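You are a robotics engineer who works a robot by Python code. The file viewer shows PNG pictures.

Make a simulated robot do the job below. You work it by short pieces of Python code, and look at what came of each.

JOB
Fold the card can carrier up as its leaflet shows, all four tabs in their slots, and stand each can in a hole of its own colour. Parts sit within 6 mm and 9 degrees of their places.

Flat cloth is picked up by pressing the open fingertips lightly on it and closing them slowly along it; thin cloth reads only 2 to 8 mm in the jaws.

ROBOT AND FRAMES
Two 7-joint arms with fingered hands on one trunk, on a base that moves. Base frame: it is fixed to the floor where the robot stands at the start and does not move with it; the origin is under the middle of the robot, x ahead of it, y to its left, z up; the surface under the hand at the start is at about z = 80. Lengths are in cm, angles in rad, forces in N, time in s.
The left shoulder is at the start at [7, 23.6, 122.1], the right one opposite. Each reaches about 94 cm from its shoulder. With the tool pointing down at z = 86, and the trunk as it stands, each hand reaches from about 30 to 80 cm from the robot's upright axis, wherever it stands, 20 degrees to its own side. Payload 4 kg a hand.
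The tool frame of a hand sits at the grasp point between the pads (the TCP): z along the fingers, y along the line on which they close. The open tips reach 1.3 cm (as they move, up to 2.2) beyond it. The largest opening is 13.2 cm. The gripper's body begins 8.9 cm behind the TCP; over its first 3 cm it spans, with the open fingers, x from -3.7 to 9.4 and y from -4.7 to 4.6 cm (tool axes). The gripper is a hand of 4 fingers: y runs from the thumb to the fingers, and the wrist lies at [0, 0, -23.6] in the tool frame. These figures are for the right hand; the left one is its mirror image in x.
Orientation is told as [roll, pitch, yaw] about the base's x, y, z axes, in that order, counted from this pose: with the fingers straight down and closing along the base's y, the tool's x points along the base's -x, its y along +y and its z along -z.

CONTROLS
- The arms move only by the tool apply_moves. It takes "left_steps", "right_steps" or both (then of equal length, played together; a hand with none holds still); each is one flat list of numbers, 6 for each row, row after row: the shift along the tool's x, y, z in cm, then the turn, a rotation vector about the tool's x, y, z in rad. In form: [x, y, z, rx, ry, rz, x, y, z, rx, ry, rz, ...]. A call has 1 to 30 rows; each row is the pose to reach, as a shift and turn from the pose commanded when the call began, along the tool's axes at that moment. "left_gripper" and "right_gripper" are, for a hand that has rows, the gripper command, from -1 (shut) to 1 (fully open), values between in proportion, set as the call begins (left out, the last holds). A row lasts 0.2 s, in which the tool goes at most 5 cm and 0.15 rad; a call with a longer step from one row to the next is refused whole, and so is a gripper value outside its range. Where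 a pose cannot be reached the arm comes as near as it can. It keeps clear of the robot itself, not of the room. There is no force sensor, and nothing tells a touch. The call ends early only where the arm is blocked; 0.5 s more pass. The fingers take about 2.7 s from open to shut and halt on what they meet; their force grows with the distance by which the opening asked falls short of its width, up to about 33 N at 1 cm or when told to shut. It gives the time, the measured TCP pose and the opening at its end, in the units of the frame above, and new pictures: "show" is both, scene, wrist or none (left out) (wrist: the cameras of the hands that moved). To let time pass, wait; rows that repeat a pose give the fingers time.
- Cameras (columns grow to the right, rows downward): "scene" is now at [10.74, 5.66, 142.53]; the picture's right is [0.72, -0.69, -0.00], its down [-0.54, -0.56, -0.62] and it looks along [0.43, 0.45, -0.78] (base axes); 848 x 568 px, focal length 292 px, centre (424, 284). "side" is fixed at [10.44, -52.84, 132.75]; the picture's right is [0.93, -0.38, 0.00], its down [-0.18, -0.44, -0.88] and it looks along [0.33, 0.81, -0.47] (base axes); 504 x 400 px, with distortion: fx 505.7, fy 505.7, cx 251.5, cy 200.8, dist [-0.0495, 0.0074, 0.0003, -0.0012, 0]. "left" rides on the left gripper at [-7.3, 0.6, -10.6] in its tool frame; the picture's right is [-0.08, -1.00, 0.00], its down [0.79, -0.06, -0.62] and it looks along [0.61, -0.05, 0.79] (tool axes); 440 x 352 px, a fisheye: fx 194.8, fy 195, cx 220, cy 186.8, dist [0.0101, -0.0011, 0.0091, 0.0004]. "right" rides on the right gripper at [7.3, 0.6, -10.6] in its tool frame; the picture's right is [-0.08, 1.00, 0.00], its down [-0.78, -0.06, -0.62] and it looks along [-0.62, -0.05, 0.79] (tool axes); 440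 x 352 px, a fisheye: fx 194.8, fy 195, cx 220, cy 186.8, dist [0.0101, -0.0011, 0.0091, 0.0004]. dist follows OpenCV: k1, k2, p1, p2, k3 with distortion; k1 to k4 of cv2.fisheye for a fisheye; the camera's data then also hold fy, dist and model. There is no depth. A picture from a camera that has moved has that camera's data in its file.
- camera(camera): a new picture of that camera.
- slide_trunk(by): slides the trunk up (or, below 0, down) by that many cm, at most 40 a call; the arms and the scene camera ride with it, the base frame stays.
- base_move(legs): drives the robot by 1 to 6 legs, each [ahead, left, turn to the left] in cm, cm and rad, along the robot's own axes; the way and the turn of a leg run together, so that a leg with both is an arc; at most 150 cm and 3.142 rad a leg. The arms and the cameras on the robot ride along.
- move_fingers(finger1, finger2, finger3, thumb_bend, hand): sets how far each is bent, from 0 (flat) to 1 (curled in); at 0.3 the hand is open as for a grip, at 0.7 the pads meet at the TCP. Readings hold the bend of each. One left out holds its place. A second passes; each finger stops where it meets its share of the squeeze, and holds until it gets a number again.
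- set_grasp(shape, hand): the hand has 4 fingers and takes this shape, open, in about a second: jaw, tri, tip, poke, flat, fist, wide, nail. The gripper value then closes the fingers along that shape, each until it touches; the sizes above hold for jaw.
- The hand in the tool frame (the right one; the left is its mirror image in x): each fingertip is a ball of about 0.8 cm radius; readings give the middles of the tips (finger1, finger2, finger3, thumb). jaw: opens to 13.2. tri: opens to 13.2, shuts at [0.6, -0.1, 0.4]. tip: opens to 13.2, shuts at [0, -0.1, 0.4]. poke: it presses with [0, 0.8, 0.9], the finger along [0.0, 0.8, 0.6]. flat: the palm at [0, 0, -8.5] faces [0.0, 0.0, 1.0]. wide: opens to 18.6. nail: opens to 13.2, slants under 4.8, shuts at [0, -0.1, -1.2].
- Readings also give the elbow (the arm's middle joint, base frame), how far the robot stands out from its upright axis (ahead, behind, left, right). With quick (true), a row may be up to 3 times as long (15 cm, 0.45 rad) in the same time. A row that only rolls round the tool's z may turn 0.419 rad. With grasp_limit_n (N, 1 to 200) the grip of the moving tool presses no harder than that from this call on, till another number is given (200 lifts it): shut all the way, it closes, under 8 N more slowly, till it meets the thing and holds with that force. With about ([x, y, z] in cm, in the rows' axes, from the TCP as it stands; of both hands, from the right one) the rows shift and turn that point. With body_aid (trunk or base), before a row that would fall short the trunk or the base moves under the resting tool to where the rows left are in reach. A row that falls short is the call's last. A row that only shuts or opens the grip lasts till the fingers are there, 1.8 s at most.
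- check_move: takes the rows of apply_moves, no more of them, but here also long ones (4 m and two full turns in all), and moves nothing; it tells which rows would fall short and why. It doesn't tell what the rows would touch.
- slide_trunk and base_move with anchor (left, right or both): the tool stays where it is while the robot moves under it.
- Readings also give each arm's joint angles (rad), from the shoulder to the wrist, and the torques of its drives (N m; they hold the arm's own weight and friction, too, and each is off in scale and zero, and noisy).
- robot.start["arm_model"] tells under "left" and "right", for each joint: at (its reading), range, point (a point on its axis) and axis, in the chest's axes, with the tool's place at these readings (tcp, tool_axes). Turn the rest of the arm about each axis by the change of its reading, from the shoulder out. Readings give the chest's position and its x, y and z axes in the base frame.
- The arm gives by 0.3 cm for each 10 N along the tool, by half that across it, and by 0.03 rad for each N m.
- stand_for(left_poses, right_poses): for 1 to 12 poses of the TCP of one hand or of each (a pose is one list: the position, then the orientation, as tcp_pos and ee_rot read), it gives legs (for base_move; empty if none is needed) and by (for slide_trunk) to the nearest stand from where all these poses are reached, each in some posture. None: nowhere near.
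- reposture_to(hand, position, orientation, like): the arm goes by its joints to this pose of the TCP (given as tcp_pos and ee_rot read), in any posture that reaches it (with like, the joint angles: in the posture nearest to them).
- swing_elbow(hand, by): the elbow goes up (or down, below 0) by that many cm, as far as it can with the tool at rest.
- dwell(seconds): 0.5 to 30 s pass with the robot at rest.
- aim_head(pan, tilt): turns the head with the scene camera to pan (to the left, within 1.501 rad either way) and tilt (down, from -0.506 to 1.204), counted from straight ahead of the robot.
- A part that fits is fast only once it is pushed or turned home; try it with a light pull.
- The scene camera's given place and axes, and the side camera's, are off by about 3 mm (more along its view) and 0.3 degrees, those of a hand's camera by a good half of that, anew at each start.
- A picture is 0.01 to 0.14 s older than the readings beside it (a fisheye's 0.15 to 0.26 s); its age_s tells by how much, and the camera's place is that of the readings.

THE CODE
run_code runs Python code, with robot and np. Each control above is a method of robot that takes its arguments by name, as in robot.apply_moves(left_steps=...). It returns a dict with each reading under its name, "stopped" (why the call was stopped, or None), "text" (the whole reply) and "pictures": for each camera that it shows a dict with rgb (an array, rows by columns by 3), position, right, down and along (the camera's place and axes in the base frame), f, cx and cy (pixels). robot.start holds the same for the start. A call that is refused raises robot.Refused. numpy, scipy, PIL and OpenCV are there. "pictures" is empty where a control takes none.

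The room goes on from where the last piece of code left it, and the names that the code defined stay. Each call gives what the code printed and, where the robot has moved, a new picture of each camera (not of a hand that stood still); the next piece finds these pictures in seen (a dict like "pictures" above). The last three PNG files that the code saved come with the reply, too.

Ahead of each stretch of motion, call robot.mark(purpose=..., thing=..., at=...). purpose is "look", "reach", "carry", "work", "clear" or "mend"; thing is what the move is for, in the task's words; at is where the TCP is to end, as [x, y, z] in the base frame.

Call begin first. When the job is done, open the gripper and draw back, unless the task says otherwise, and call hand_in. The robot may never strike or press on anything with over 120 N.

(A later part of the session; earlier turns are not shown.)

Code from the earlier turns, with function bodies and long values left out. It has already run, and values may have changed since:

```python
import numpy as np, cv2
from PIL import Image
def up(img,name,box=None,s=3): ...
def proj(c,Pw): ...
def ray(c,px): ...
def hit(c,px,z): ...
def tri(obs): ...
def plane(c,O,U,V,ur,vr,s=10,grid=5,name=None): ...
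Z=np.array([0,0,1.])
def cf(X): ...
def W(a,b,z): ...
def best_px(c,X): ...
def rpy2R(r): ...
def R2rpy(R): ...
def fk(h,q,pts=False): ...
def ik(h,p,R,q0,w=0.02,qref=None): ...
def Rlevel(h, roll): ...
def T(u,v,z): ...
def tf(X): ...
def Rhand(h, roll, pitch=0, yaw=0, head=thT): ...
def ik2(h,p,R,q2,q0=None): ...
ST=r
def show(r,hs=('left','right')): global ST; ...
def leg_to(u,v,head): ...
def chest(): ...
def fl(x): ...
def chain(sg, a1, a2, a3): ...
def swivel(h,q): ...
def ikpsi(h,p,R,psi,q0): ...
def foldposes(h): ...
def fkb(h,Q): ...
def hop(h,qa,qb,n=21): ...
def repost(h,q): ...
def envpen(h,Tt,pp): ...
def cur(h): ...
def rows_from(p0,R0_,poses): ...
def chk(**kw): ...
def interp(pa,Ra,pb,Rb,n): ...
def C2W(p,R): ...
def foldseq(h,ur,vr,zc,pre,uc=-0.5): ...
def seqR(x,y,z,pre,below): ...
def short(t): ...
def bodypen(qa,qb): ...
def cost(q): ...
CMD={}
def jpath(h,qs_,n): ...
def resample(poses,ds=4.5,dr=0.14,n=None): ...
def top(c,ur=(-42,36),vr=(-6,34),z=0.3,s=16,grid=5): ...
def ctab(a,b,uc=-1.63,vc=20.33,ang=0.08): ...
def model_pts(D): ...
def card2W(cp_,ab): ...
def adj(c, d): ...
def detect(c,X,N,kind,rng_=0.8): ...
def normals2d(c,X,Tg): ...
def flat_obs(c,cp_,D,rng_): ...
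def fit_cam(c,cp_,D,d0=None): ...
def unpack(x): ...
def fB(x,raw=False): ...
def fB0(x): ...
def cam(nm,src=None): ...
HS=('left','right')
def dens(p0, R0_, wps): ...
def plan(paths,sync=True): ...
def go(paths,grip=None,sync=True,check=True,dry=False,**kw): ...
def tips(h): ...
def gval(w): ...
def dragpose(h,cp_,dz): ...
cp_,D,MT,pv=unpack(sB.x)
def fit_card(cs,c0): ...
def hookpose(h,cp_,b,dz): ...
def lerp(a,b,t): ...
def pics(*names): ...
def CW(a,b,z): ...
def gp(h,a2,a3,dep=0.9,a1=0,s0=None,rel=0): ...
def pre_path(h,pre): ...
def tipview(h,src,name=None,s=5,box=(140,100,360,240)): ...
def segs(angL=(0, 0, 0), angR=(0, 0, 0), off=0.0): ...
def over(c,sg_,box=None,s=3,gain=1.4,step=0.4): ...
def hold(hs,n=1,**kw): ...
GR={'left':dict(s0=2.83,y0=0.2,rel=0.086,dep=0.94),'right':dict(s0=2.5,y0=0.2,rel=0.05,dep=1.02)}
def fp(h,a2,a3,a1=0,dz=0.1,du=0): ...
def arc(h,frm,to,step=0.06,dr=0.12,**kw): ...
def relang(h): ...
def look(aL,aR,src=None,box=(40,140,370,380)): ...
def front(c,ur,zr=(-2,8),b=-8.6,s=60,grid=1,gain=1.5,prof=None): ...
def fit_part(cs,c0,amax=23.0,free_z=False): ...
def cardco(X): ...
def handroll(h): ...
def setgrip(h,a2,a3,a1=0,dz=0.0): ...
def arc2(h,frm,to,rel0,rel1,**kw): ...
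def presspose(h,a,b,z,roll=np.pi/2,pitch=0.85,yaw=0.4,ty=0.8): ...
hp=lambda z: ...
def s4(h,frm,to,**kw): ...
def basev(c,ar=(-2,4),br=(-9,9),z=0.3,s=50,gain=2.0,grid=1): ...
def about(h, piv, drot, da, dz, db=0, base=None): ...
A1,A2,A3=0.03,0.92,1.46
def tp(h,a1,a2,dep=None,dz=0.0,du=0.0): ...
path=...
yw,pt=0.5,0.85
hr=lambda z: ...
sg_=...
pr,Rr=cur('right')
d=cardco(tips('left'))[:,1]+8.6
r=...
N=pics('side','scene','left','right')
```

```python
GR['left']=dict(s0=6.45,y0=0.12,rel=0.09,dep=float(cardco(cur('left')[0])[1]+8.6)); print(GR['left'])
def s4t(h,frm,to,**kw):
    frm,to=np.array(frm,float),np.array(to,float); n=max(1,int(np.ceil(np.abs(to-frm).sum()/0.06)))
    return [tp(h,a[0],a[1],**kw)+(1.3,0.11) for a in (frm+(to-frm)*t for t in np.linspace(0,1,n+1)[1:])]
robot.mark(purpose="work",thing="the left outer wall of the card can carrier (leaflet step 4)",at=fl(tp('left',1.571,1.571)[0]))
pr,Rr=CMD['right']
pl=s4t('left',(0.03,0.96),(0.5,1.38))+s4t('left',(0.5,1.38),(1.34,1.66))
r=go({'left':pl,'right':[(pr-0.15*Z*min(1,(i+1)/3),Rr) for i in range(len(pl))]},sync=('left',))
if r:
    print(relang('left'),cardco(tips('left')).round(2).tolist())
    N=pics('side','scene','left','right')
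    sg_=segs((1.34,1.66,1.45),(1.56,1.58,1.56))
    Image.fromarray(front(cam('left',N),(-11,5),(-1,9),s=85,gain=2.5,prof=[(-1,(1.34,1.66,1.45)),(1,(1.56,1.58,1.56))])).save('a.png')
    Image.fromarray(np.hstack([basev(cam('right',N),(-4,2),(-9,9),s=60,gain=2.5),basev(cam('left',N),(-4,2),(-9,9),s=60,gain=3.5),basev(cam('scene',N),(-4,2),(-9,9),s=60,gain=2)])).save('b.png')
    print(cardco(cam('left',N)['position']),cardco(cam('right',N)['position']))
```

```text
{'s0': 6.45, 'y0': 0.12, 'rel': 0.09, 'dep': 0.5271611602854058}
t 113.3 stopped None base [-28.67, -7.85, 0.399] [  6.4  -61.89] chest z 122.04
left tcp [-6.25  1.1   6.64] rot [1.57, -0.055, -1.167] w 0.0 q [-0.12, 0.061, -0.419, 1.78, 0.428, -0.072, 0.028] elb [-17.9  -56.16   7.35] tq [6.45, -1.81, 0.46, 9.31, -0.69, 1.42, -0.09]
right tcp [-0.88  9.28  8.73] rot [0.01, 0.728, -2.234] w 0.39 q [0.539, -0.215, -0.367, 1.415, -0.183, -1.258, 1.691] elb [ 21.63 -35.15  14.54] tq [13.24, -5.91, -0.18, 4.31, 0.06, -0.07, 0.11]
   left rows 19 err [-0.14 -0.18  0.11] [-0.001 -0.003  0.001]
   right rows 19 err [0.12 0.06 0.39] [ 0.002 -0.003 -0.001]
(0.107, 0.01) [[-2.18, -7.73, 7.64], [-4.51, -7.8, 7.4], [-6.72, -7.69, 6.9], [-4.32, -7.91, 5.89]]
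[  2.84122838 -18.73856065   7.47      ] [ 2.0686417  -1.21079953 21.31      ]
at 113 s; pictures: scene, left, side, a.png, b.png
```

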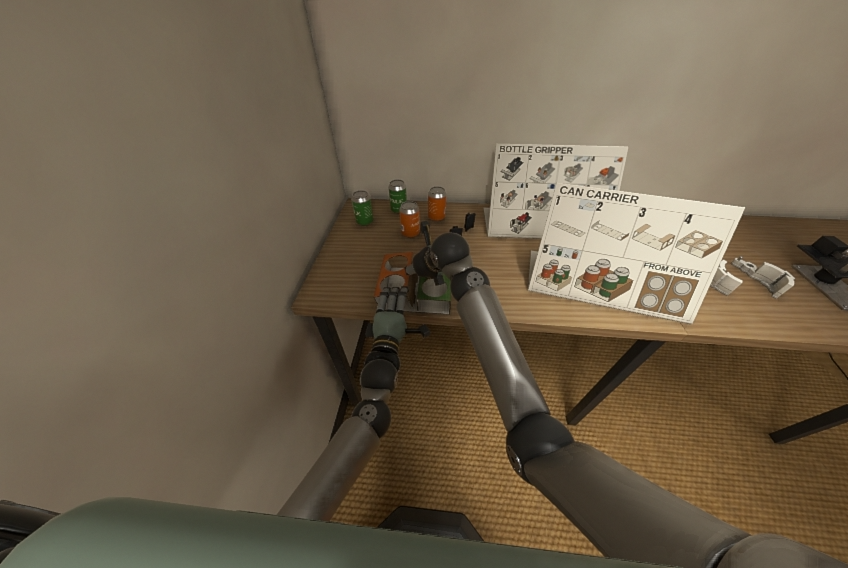

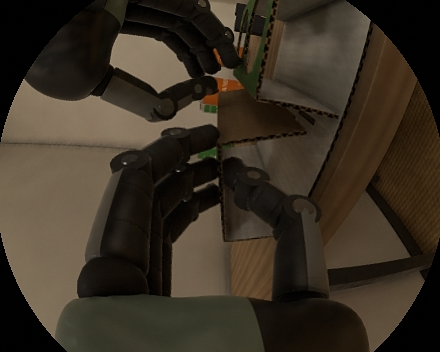

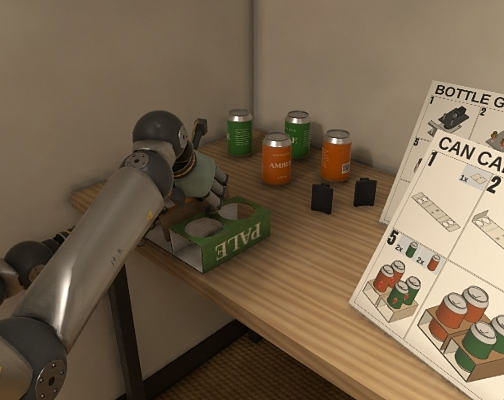

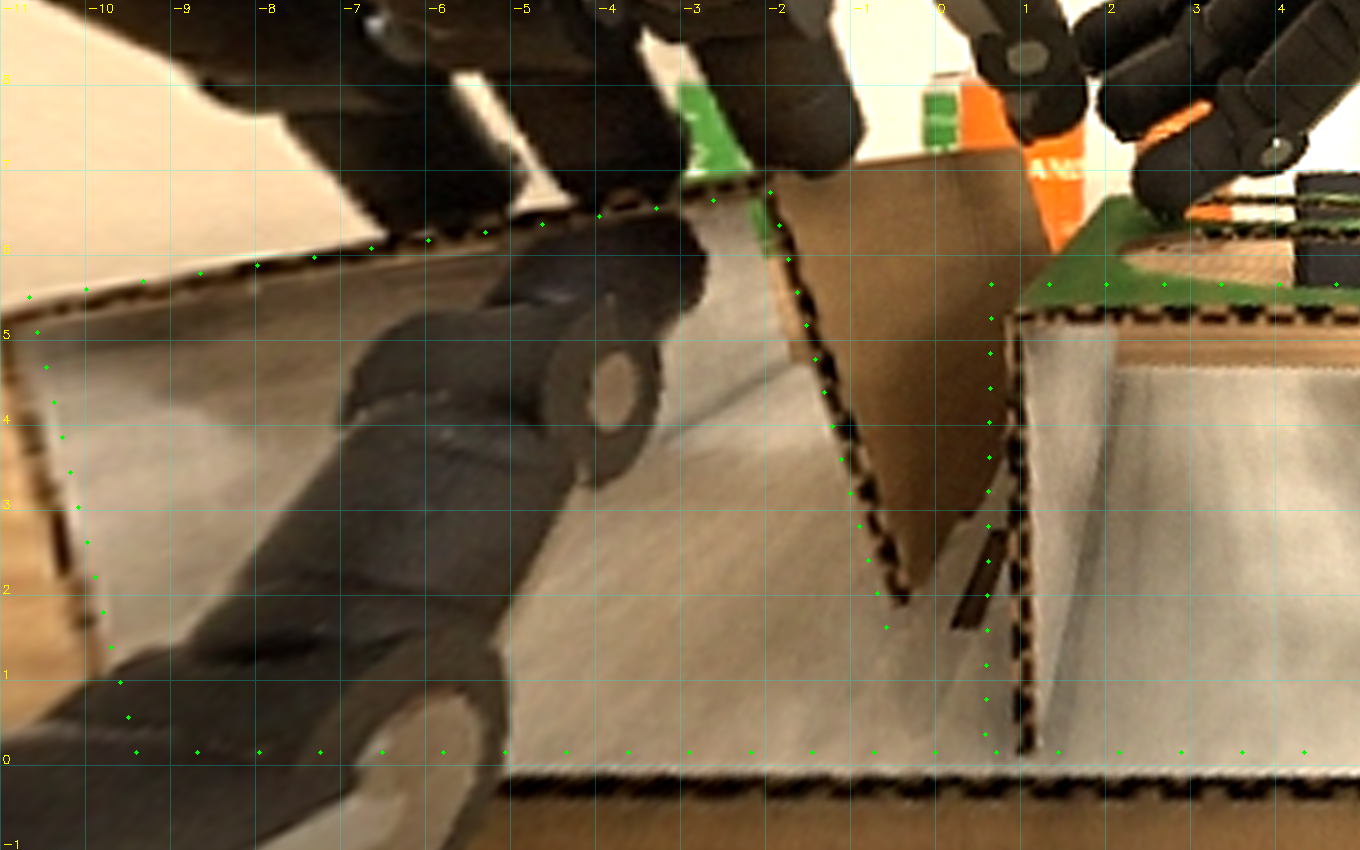

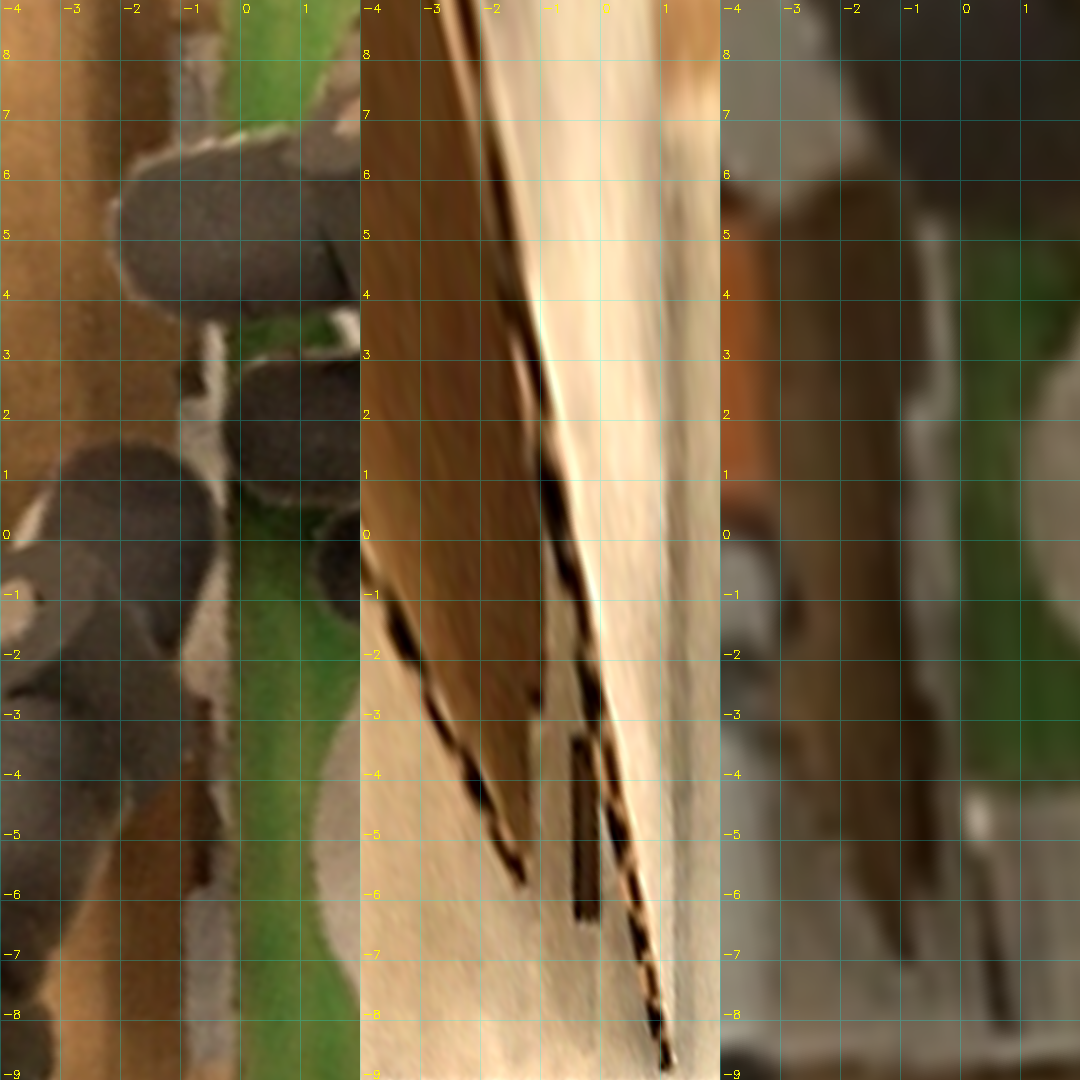

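```python
b1=about('left',(-10.9,5.42),0.033,0,0); b2=about('left',(-9.4,0.15),0.11,0,0,base=b1)
r=go({'left':[b2+(0.35,0.04)]})
print(relang('left'),cardco(tips('left')).round(2).tolist())
def lookL():
    global N
    N=pics('side','scene','left','right')
    Image.fromarray(front(cam('left',N),(-11,5),(-1,9),s=85,gain=2.8)).save('a.png')
    Image.fromarray(np.hstack([basev(cam('right',N),(-3,2),(-9,9),s=60,gain=3),basev(cam('left',N),(-4,3),(-10,-1),s=120,gain=4)])).save('b.png')
lookL()
```

```text
t 114.5 stopped None base [-28.67, -7.85, 0.399] [  6.4  -61.89] chest z 122.05
left tcp [-5.25  1.13  5.72] rot [1.57, 0.087, -1.17] w 0.0 q [-0.106, 0.066, -0.457, 1.747, 0.464, -0.049, -0.098] elb [-18.02 -55.83   7.3 ] tq [6.73, -2.63, 0.46, 9.06, -0.65, 1.33, -0.14]
   left rows 4 err [ 0.31  0.04 -0.12] [-0.    -0.001 -0.003]
(0.107, 0.01) [[-1.06, -7.7, 6.4], [-3.4, -7.77, 6.48], [-5.65, -7.64, 6.31], [-3.42, -7.88, 4.97]]
at 115 s; pictures: scene, left, side, a.png, b.png
```

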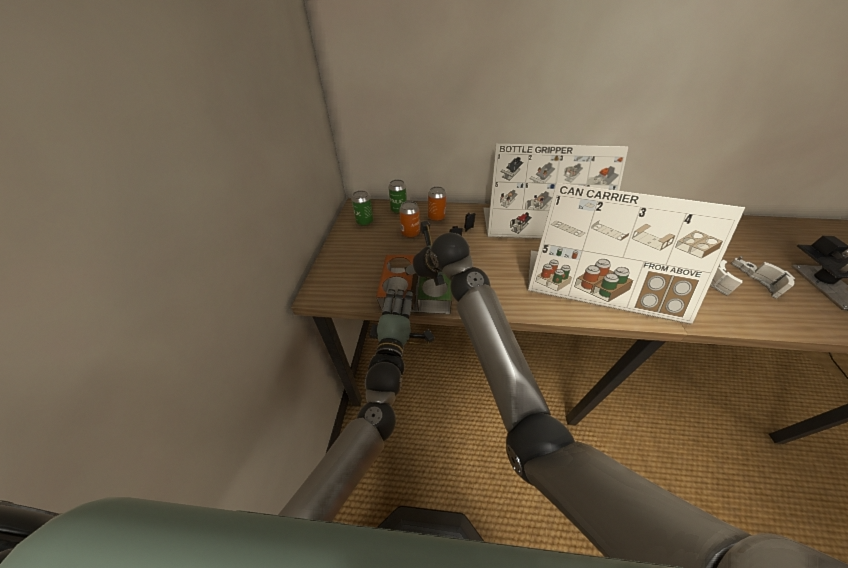

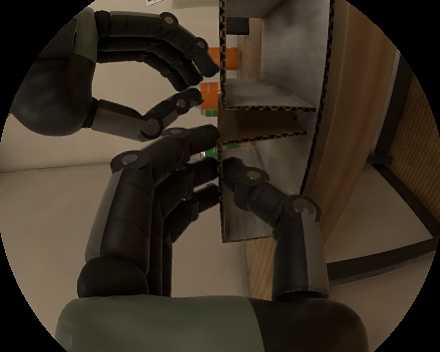

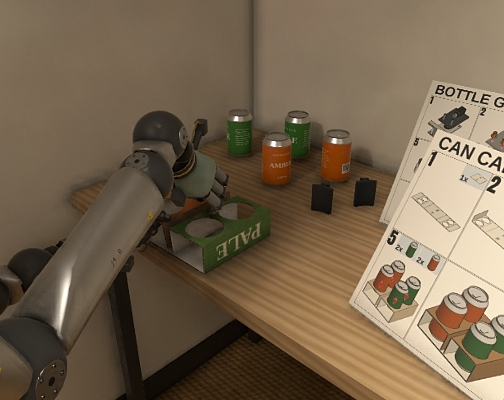

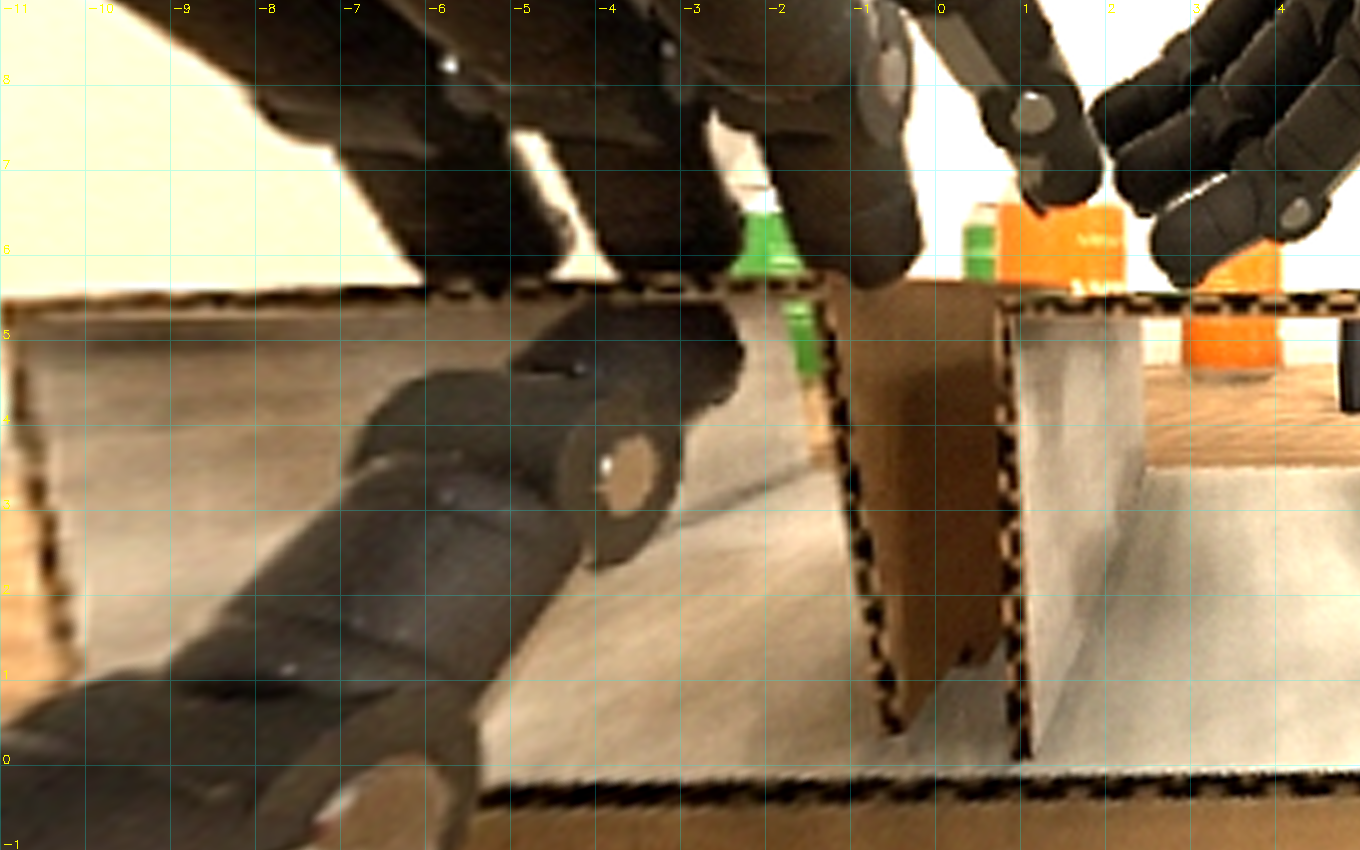

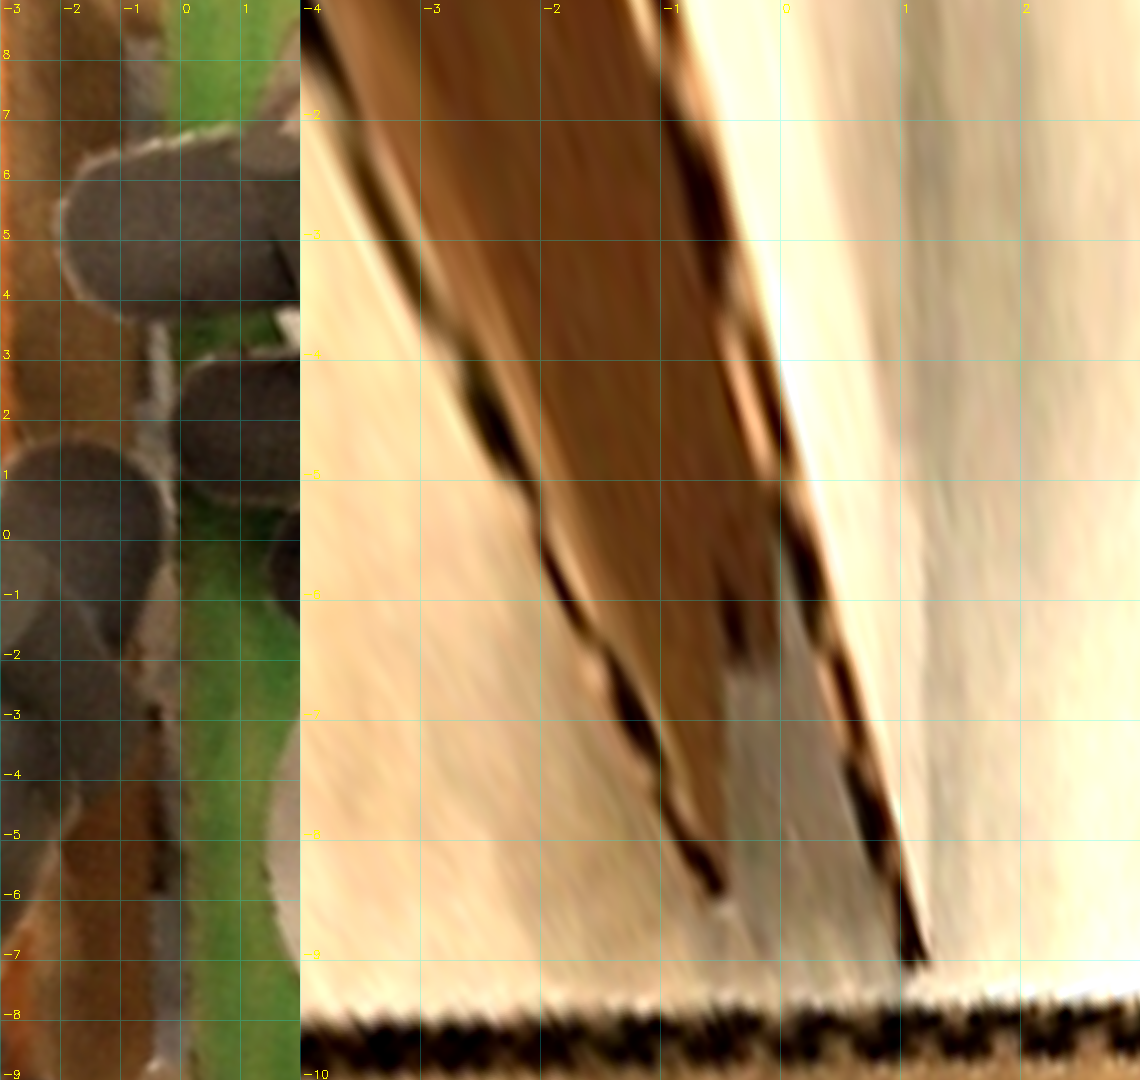

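```python
def rawz(c,box,s,gain,gam=0.7):
    img=np.asarray(c['rgb']).astype(float)[box[1]:box[3],box[0]:box[2]]
    img=(np.clip(img*gain/255,0,1)**gam*255).astype(np.uint8); return cv2.resize(img,None,fx=s,fy=s,interpolation=cv2.INTER_CUBIC)
def avg(nm,k=4):
    ps=[pics(nm)[nm] for _ in range(k)]; c=dict(ps[0]); c['rgb']=np.mean([np.asarray(p['rgb']).astype(float) for p in ps],0); return adj(c,MT[nm])
cr=avg('right'); cl=avg('left')
Image.fromarray(rawz(cr,(150,85,280,275),7,2.2)).save('a.png')
Image.fromarray(np.rot90(rawz(cl,(270,90,340,160),14,3.0),-1)).save('b.png')
Image.fromarray(np.hstack([basev(cr,(-12,11),(-10,10),z=5.8,s=32,gain=2),basev(cam('scene',N),(-12,11),(-10,10),z=5.8,s=32,gain=1.7)])).save('c.png')
```

```text
at 115 s; pictures: a.png, b.png, c.png
```

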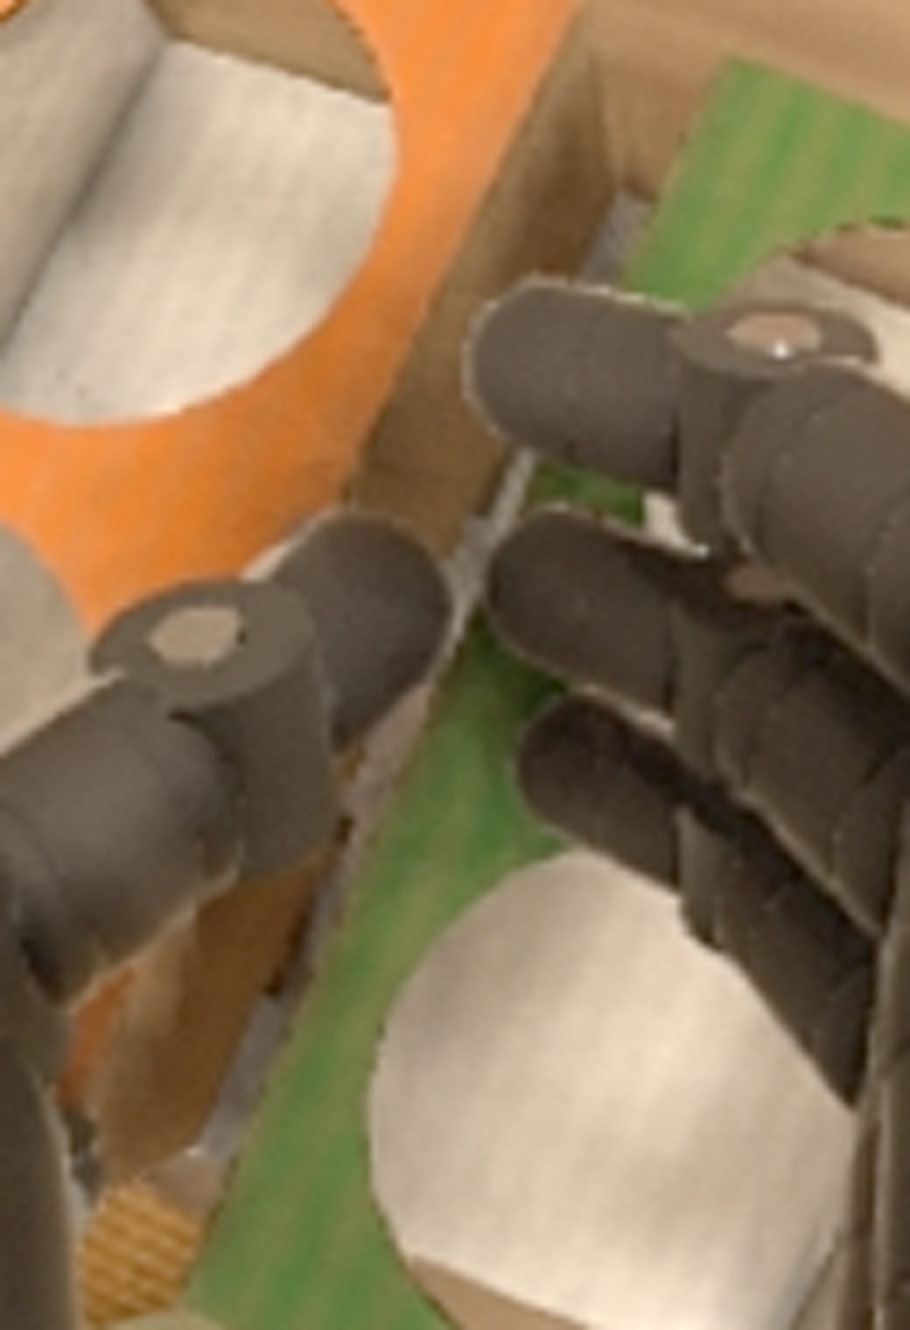

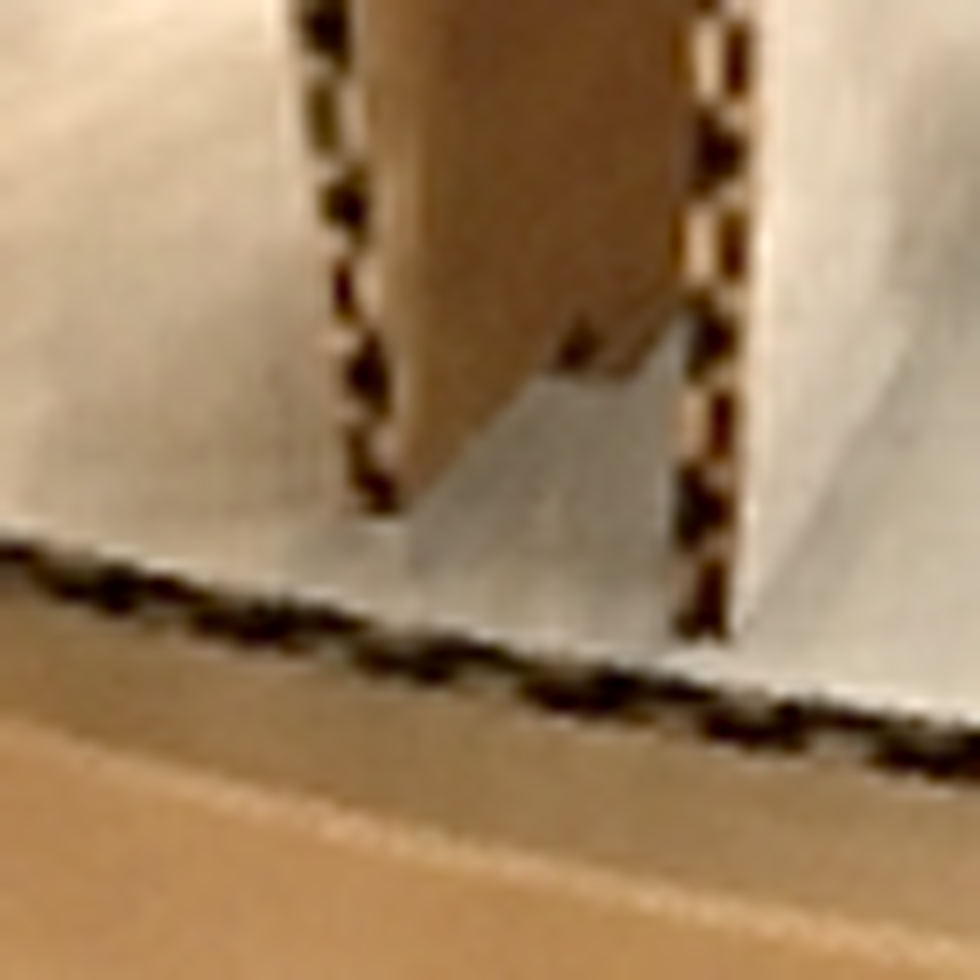

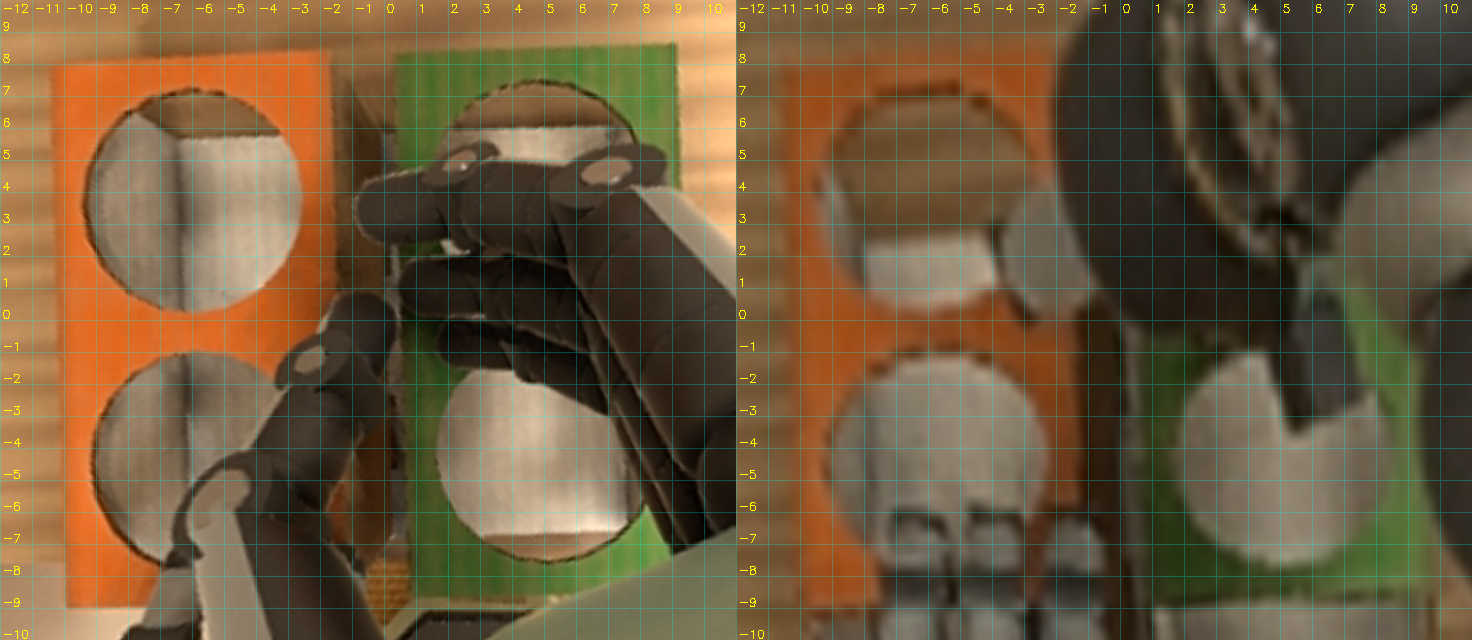

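```python
card=np.array([-1.8,9.2,0.28,0.025])
r=go({'left':[about('left',(0,0),0,0.15,0)+(0.15,),about('left',(-10.3,5.6),0.02,0.17,-0.05)+(0.15,)]})
print(relang('left'),cardco(tips('left')).round(2).tolist())
cr=avg('right'); cl=avg('left')
Image.fromarray(rawz(cr,(150,85,280,275),6,2.2)).save('a.png')
Image.fromarray(np.rot90(rawz(cl,(270,90,340,160),12,3.0),-1)).save('b.png')
Image.fromarray(front(cl,(-11,5),(-1,9),s=85,gain=2.8)).save('c.png')
```

```text
t 115.7 stopped None base [-28.67, -7.85, 0.399] [  6.4  -61.89] chest z 122.05
left tcp [-5.25  1.16  5.68] rot [1.568, 0.106, -1.168] w 0.0 q [-0.105, 0.066, -0.463, 1.74, 0.469, -0.047, -0.115] elb [-18.02 -55.83   7.3 ] tq [6.23, -2.43, 0.11, 7.86, -0.66, 0.82, -0.15]
   left rows 3 err [-0.17  0.02  0.14] [-0.001 -0.001  0.002]
(0.107, 0.01) [[-1.26, -7.49, 6.31], [-3.6, -7.49, 6.44], [-5.85, -7.32, 6.31], [-3.65, -7.61, 4.93]]
at 116 s; pictures: scene, side, a.png, b.png, c.png
```

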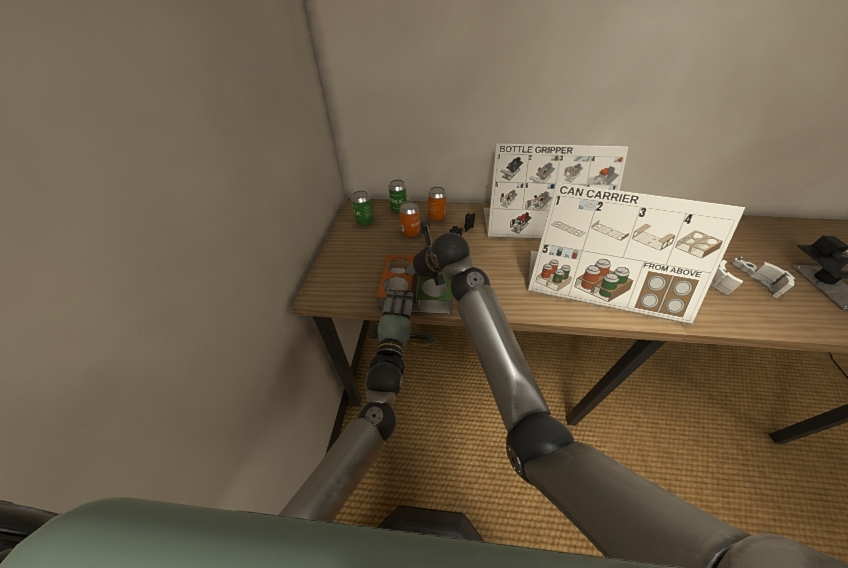

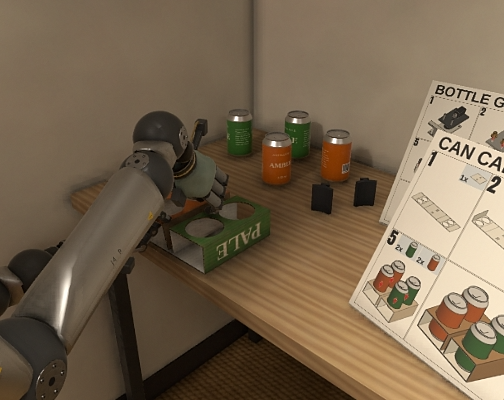

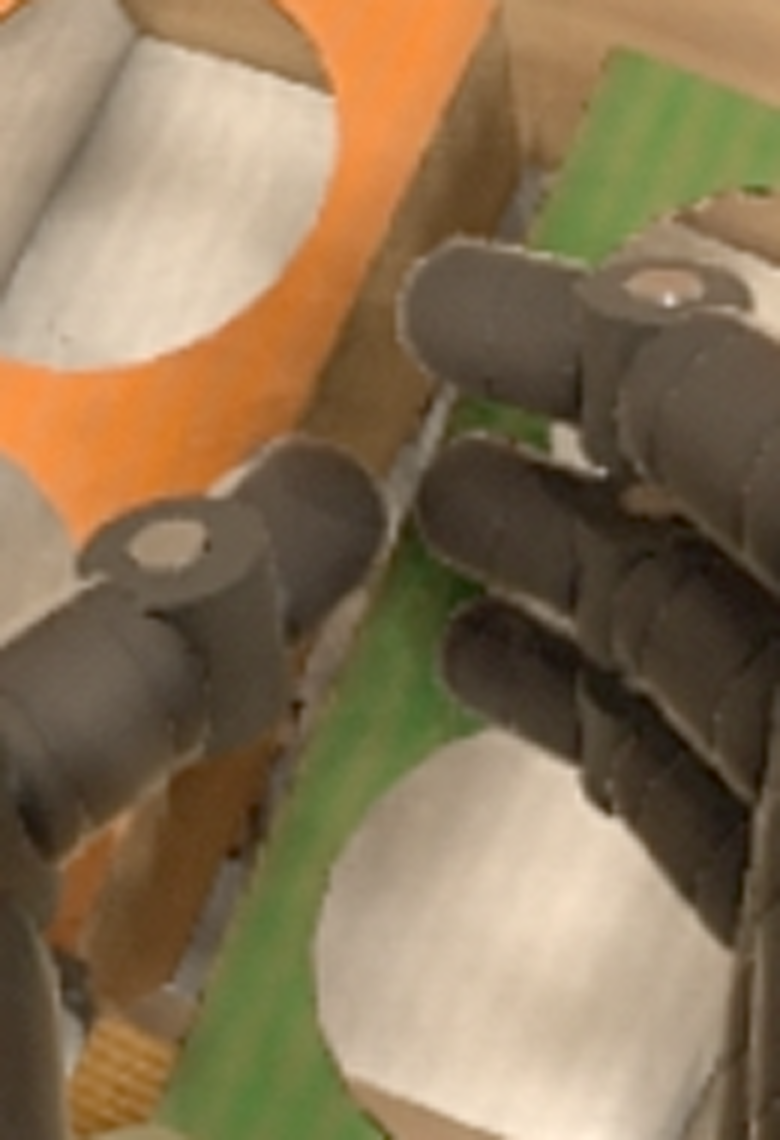

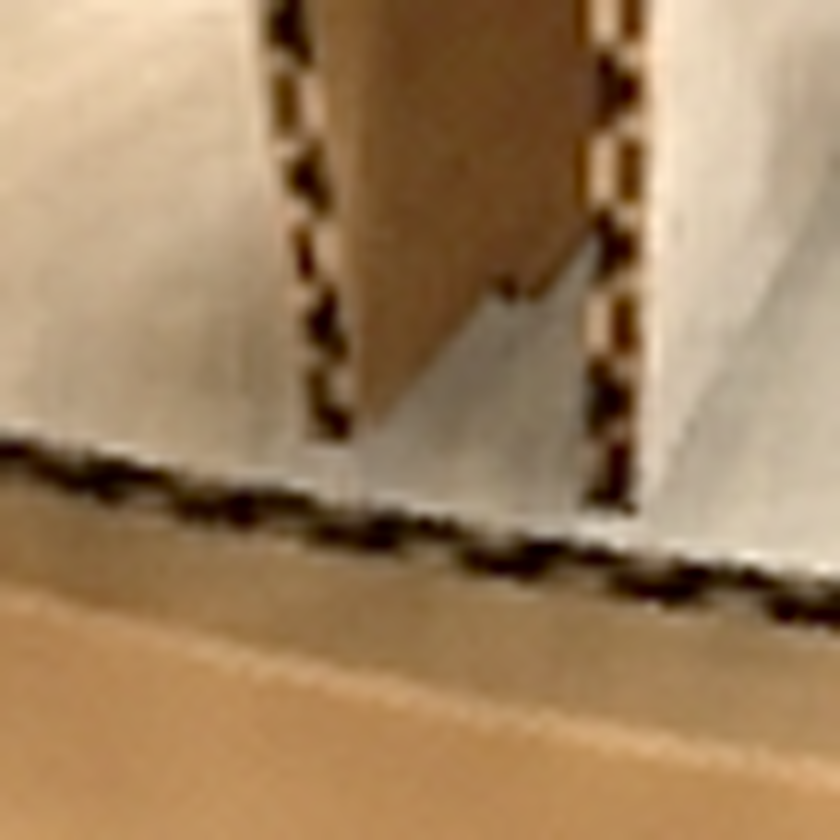

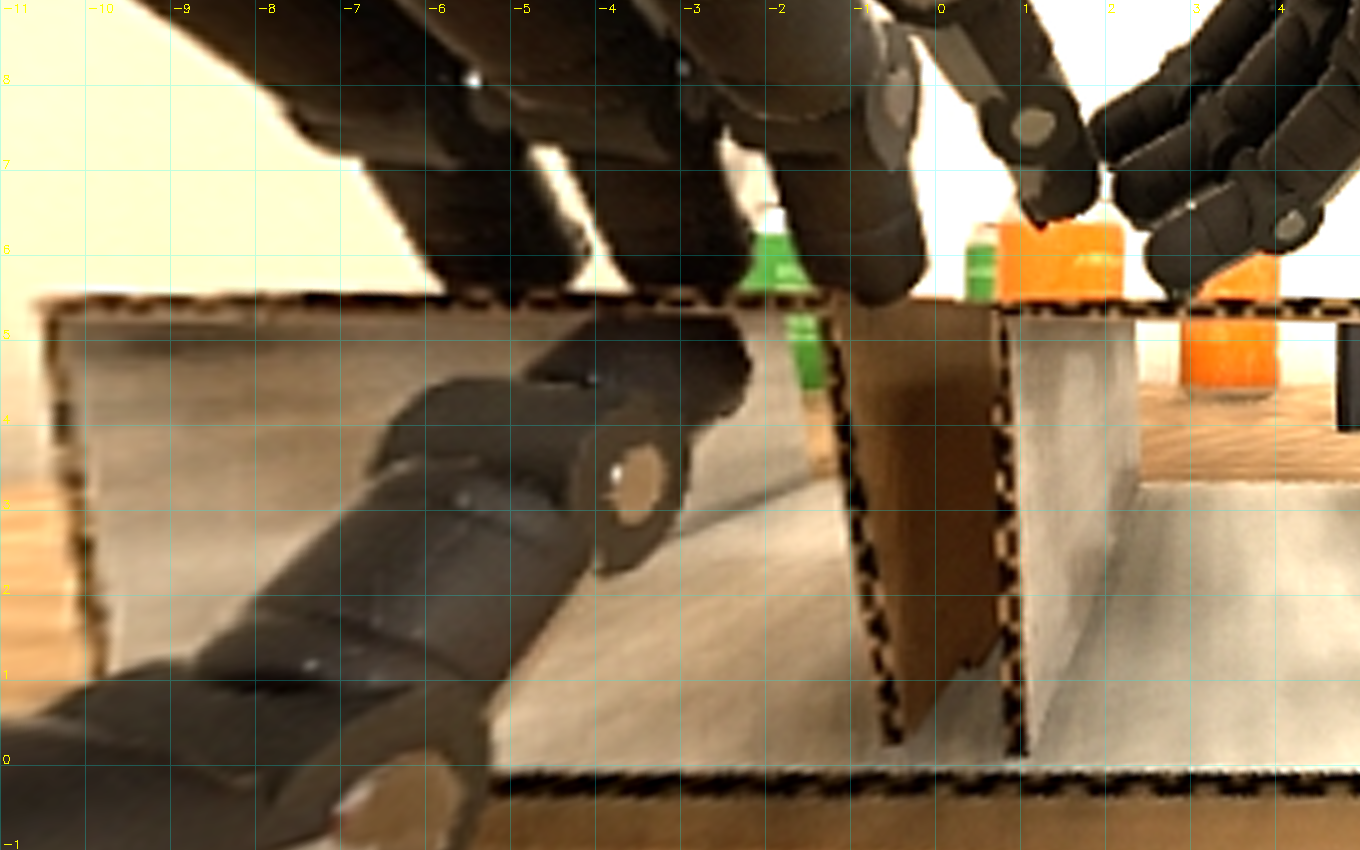

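```python
import inspect
show(ST)
print(card, CMD, HS if 'HS' in globals() else None)
```

```text
t 115.7 stopped None base [-28.67, -7.85, 0.399] [  6.4  -61.89] chest z 122.05
left tcp [-5.25  1.16  5.68] rot [1.568, 0.106, -1.168] w 0.0 q [-0.105, 0.066, -0.463, 1.74, 0.469, -0.047, -0.115] elb [-18.02 -55.83   7.3 ] tq [6.23, -2.43, 0.11, 7.86, -0.66, 0.82, -0.15]
right tcp [-0.83  9.31  8.69] rot [0.012, 0.73, -2.232] w 0.46 q [0.539, -0.213, -0.368, 1.415, -0.182, -1.255, 1.689] elb [ 21.63 -35.15  14.54] tq [12.47, -6.73, -1.03, 4.33, -0.05, -0.15, 0.05]
[-1.8    9.2    0.28   0.025] {'left': (array([24.70146939, 27.58457498, 85.53695713]), array([[-0.38786692,  0.04294977,  0.92071416],
       [ 0.91550851, -0.09777882,  0.39023516],
       [ 0.10678686,  0.99428096, -0.00139571]])), 'right': (array([33.74, 27.03, 88.34]), array([[ 0.46075838,  0.78472784,  0.41461298],
       [ 0.58734478, -0.61982923,  0.52042082],
       [ 0.66537795,  0.00373252, -0.74649732]]))} ('left', 'right')
at 116 s; pictures: none, as the robot has not moved
```

```python
lookL()
Image.fromarray(np.hstack([cv2.resize(np.asarray(N['side']['rgb']),None,fx=2,fy=2,interpolation=cv2.INTER_CUBIC)[:704], cv2.resize(np.asarray(N['left']['rgb']),None,fx=2,fy=2,interpolation=cv2.INTER_CUBIC)])).save('c.png')
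print(tips('left'),tips('right'))
print(cardco(cur('left')[0]),cardco(CMD['left'][0]),cardco(cur('right')[0]))
```

```text
[[26.06970597 25.77438444 86.31132576]
 [25.08791719 27.89911802 86.43977016]
 [24.31276539 30.02181245 86.30745222]
 [24.96310181 27.90065936 84.92691896]] [[35.8423285  27.96106825 89.90234028]
 [34.77541394 26.66982572 88.30926588]
 [33.87612995 25.12395947 86.78074181]
 [33.12867068 27.7652756  88.42811964]]
[-3.64990099 -7.95124661  5.68      ] [-3.48045406 -7.97548992  5.54      ] [0.9724466  0.08571815 8.69      ]
at 116 s; pictures: a.png, b.png, c.png
```

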